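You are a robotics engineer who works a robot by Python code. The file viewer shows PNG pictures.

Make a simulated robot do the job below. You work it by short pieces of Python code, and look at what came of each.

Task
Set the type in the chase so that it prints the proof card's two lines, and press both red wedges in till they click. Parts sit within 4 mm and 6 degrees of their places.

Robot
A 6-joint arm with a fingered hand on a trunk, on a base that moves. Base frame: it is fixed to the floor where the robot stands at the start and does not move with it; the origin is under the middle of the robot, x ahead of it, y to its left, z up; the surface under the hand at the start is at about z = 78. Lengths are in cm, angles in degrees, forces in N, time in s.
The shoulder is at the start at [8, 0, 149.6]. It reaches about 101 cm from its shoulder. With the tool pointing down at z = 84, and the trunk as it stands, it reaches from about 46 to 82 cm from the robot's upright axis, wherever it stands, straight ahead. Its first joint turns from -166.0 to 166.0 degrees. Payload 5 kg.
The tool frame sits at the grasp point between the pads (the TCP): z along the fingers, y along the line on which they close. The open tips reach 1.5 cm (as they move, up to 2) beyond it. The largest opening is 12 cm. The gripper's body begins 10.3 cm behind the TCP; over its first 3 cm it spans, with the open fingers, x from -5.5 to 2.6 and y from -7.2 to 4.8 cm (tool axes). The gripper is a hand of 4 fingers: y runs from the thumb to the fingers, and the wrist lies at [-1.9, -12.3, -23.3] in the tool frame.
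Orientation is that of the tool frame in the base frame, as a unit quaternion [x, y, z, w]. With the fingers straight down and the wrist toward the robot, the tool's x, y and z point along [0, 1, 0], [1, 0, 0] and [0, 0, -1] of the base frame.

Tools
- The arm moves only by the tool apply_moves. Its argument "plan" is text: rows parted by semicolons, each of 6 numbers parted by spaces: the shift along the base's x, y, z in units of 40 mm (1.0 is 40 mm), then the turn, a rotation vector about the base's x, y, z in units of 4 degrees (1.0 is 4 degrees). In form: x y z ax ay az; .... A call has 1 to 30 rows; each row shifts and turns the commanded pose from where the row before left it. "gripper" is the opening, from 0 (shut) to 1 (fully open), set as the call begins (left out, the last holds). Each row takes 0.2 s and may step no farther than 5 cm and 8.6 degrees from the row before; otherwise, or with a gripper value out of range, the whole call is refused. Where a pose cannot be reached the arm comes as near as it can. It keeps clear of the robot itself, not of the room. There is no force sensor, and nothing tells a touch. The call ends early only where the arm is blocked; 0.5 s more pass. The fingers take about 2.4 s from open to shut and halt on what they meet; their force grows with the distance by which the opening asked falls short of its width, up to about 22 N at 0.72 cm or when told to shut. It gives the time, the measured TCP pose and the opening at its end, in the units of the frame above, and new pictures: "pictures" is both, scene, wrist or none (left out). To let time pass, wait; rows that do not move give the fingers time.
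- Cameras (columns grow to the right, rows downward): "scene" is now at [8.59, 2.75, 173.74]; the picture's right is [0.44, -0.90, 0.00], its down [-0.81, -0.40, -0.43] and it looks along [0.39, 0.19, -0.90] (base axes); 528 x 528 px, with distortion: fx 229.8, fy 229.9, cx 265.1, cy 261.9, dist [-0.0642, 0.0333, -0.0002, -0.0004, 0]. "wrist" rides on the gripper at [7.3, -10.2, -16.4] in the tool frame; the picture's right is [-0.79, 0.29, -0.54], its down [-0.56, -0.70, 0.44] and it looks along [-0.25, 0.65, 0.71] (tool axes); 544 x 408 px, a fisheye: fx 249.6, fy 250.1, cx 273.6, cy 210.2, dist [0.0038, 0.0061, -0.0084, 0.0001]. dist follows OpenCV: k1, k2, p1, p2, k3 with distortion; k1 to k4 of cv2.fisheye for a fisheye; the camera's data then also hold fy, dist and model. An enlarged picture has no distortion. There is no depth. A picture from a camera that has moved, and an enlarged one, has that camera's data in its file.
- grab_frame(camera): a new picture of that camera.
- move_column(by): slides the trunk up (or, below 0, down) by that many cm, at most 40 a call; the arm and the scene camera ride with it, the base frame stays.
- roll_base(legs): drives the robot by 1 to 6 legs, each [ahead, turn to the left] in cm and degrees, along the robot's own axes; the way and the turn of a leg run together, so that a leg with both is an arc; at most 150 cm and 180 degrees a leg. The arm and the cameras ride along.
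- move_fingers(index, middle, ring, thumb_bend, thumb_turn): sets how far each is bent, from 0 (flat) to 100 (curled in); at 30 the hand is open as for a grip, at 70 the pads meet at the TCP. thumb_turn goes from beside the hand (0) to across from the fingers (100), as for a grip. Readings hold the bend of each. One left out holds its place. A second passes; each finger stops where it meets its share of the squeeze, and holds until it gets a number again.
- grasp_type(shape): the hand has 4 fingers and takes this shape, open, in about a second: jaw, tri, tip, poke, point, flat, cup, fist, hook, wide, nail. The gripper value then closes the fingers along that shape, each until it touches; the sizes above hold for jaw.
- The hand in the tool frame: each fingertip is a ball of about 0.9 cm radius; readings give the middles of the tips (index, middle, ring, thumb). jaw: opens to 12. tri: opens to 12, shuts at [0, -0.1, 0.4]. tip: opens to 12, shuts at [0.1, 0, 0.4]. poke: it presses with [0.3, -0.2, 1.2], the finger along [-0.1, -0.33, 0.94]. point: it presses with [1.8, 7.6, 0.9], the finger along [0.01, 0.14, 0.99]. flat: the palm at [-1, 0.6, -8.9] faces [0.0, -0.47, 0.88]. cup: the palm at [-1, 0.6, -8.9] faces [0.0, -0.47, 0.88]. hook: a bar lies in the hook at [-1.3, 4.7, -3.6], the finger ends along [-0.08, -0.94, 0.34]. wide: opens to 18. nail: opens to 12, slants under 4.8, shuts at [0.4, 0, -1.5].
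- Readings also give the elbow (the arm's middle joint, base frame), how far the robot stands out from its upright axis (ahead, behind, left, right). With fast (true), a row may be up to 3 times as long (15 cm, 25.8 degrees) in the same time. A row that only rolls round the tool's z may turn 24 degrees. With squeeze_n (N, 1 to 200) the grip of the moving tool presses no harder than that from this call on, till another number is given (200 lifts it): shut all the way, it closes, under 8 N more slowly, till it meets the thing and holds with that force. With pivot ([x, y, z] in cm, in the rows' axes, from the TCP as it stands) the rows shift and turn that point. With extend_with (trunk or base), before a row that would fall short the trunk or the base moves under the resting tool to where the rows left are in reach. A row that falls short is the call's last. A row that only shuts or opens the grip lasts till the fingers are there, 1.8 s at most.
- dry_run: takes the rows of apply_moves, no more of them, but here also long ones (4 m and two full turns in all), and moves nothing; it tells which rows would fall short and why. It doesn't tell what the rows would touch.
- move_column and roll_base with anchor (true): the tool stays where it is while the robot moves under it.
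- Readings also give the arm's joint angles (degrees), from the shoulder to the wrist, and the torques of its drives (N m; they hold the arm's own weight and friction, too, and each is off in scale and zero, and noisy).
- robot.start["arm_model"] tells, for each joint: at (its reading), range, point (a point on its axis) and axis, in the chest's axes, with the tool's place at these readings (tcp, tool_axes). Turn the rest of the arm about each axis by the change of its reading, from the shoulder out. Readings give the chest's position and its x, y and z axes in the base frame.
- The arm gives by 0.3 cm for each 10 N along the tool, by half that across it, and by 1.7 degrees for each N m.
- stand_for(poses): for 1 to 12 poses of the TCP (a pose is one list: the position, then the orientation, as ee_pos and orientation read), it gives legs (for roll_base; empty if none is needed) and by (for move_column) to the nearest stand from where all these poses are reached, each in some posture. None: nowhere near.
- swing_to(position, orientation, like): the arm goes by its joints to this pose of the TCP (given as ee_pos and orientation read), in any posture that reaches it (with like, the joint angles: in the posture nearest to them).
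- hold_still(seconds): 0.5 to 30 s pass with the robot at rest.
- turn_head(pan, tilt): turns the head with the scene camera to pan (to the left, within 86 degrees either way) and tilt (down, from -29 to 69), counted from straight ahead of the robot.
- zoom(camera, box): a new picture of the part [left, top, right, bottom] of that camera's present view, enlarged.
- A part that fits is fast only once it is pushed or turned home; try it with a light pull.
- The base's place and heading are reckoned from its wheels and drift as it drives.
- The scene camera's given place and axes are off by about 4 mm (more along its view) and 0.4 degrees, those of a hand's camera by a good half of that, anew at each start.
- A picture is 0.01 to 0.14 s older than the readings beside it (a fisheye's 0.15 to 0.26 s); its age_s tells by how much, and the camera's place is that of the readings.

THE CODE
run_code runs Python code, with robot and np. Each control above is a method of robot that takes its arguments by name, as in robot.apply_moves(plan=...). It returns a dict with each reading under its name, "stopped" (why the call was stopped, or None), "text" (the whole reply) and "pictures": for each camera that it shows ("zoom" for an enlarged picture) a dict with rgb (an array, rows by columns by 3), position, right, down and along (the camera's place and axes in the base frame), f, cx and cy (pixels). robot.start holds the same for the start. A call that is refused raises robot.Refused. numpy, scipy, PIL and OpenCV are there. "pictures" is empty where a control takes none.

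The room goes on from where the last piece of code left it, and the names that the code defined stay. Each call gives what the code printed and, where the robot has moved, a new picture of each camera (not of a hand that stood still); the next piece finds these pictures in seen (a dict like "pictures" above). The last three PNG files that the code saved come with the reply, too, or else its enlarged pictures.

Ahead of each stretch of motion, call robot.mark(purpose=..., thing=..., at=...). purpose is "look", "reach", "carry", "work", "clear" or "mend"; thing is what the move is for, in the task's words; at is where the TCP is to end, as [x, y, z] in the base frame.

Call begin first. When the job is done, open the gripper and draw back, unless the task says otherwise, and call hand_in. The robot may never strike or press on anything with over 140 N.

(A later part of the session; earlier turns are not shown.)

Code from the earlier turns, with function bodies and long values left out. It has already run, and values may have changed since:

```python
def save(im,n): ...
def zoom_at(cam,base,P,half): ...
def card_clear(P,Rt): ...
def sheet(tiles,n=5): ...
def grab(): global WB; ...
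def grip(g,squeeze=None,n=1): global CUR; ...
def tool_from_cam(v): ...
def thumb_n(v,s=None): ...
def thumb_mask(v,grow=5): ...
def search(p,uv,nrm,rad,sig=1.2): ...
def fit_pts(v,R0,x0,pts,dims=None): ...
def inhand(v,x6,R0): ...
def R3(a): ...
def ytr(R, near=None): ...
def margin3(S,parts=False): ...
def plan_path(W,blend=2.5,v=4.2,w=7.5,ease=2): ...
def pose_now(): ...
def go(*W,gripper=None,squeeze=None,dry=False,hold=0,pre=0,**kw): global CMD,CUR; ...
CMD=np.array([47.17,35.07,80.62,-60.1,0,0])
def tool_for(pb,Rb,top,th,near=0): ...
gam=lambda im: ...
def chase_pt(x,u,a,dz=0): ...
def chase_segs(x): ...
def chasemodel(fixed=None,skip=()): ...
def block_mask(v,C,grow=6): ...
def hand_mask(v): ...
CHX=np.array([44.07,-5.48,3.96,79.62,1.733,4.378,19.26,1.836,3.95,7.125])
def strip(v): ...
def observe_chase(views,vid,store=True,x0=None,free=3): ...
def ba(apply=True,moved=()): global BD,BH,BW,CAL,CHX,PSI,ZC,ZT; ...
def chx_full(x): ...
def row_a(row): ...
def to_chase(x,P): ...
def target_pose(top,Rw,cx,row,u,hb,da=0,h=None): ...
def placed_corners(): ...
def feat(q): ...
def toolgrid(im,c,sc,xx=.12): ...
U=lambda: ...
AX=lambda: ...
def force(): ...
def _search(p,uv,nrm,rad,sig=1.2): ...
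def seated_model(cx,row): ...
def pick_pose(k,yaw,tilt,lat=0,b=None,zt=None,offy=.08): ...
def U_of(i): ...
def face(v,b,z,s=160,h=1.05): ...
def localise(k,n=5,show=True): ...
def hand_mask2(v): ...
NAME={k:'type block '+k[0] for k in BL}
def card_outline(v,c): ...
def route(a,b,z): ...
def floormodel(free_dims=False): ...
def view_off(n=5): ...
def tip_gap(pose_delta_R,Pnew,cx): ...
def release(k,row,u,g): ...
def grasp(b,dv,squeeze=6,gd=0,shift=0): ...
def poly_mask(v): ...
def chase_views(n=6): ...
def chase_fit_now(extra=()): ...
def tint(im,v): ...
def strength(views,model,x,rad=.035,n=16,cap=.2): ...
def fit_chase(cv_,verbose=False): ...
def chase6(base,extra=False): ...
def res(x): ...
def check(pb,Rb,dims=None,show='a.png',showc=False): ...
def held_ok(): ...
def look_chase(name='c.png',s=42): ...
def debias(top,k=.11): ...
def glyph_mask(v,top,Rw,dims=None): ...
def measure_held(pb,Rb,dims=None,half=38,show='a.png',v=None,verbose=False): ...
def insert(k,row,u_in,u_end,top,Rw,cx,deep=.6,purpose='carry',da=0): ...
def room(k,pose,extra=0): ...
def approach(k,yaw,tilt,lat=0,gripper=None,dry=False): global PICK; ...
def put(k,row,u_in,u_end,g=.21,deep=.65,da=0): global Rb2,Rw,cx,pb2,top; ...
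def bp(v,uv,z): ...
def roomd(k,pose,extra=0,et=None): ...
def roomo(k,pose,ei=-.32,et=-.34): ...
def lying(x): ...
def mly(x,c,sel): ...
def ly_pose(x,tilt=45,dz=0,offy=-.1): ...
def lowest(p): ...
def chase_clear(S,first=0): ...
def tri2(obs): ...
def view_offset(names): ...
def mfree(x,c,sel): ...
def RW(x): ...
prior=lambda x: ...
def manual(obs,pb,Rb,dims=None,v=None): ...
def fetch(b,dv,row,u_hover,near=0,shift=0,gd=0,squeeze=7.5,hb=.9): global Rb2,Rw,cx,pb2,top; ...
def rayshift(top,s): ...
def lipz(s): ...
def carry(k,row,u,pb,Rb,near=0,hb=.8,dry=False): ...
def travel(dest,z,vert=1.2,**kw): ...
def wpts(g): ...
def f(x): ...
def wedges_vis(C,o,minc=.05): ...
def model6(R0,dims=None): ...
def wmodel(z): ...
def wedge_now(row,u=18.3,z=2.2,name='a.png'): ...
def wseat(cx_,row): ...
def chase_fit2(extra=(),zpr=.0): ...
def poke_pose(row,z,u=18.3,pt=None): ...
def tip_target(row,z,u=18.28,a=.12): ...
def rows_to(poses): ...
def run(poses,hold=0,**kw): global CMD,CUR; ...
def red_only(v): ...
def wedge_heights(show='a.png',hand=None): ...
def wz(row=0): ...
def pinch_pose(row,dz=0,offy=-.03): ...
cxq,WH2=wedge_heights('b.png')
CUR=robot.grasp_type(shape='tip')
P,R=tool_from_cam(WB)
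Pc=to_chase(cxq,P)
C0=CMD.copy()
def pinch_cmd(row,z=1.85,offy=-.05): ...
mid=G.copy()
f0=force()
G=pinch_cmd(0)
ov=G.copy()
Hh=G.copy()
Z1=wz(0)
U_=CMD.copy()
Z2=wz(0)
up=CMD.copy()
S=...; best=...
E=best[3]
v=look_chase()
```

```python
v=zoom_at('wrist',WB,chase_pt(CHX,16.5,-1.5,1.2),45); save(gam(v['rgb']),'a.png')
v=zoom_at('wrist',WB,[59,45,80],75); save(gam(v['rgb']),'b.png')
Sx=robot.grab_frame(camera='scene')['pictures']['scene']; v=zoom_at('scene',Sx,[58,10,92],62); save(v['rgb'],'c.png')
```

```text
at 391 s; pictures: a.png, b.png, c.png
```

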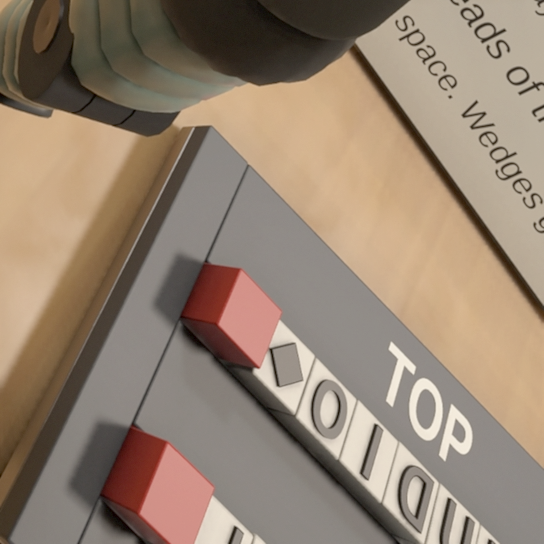

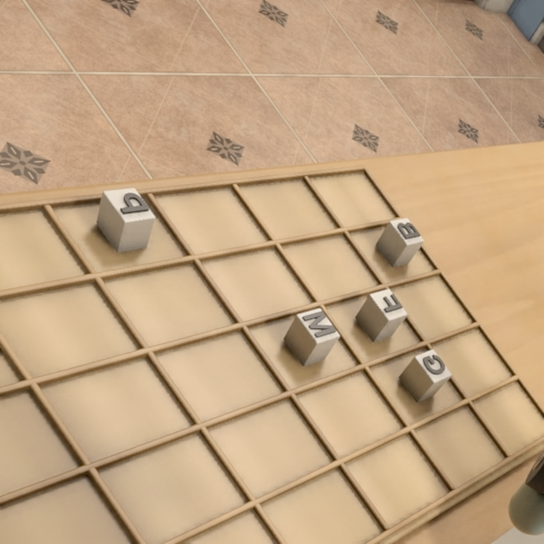

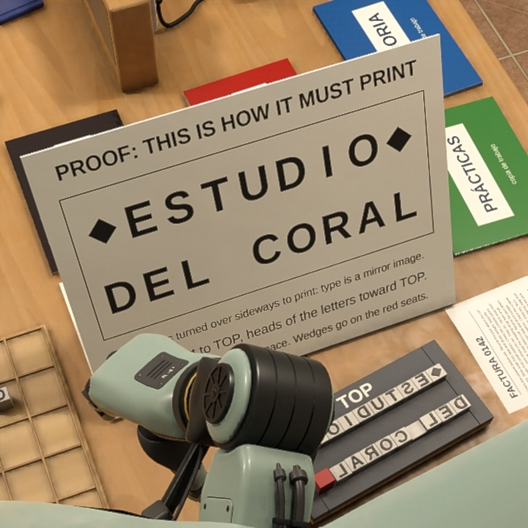

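Request:
hand_in()

```text
Handed in.
```

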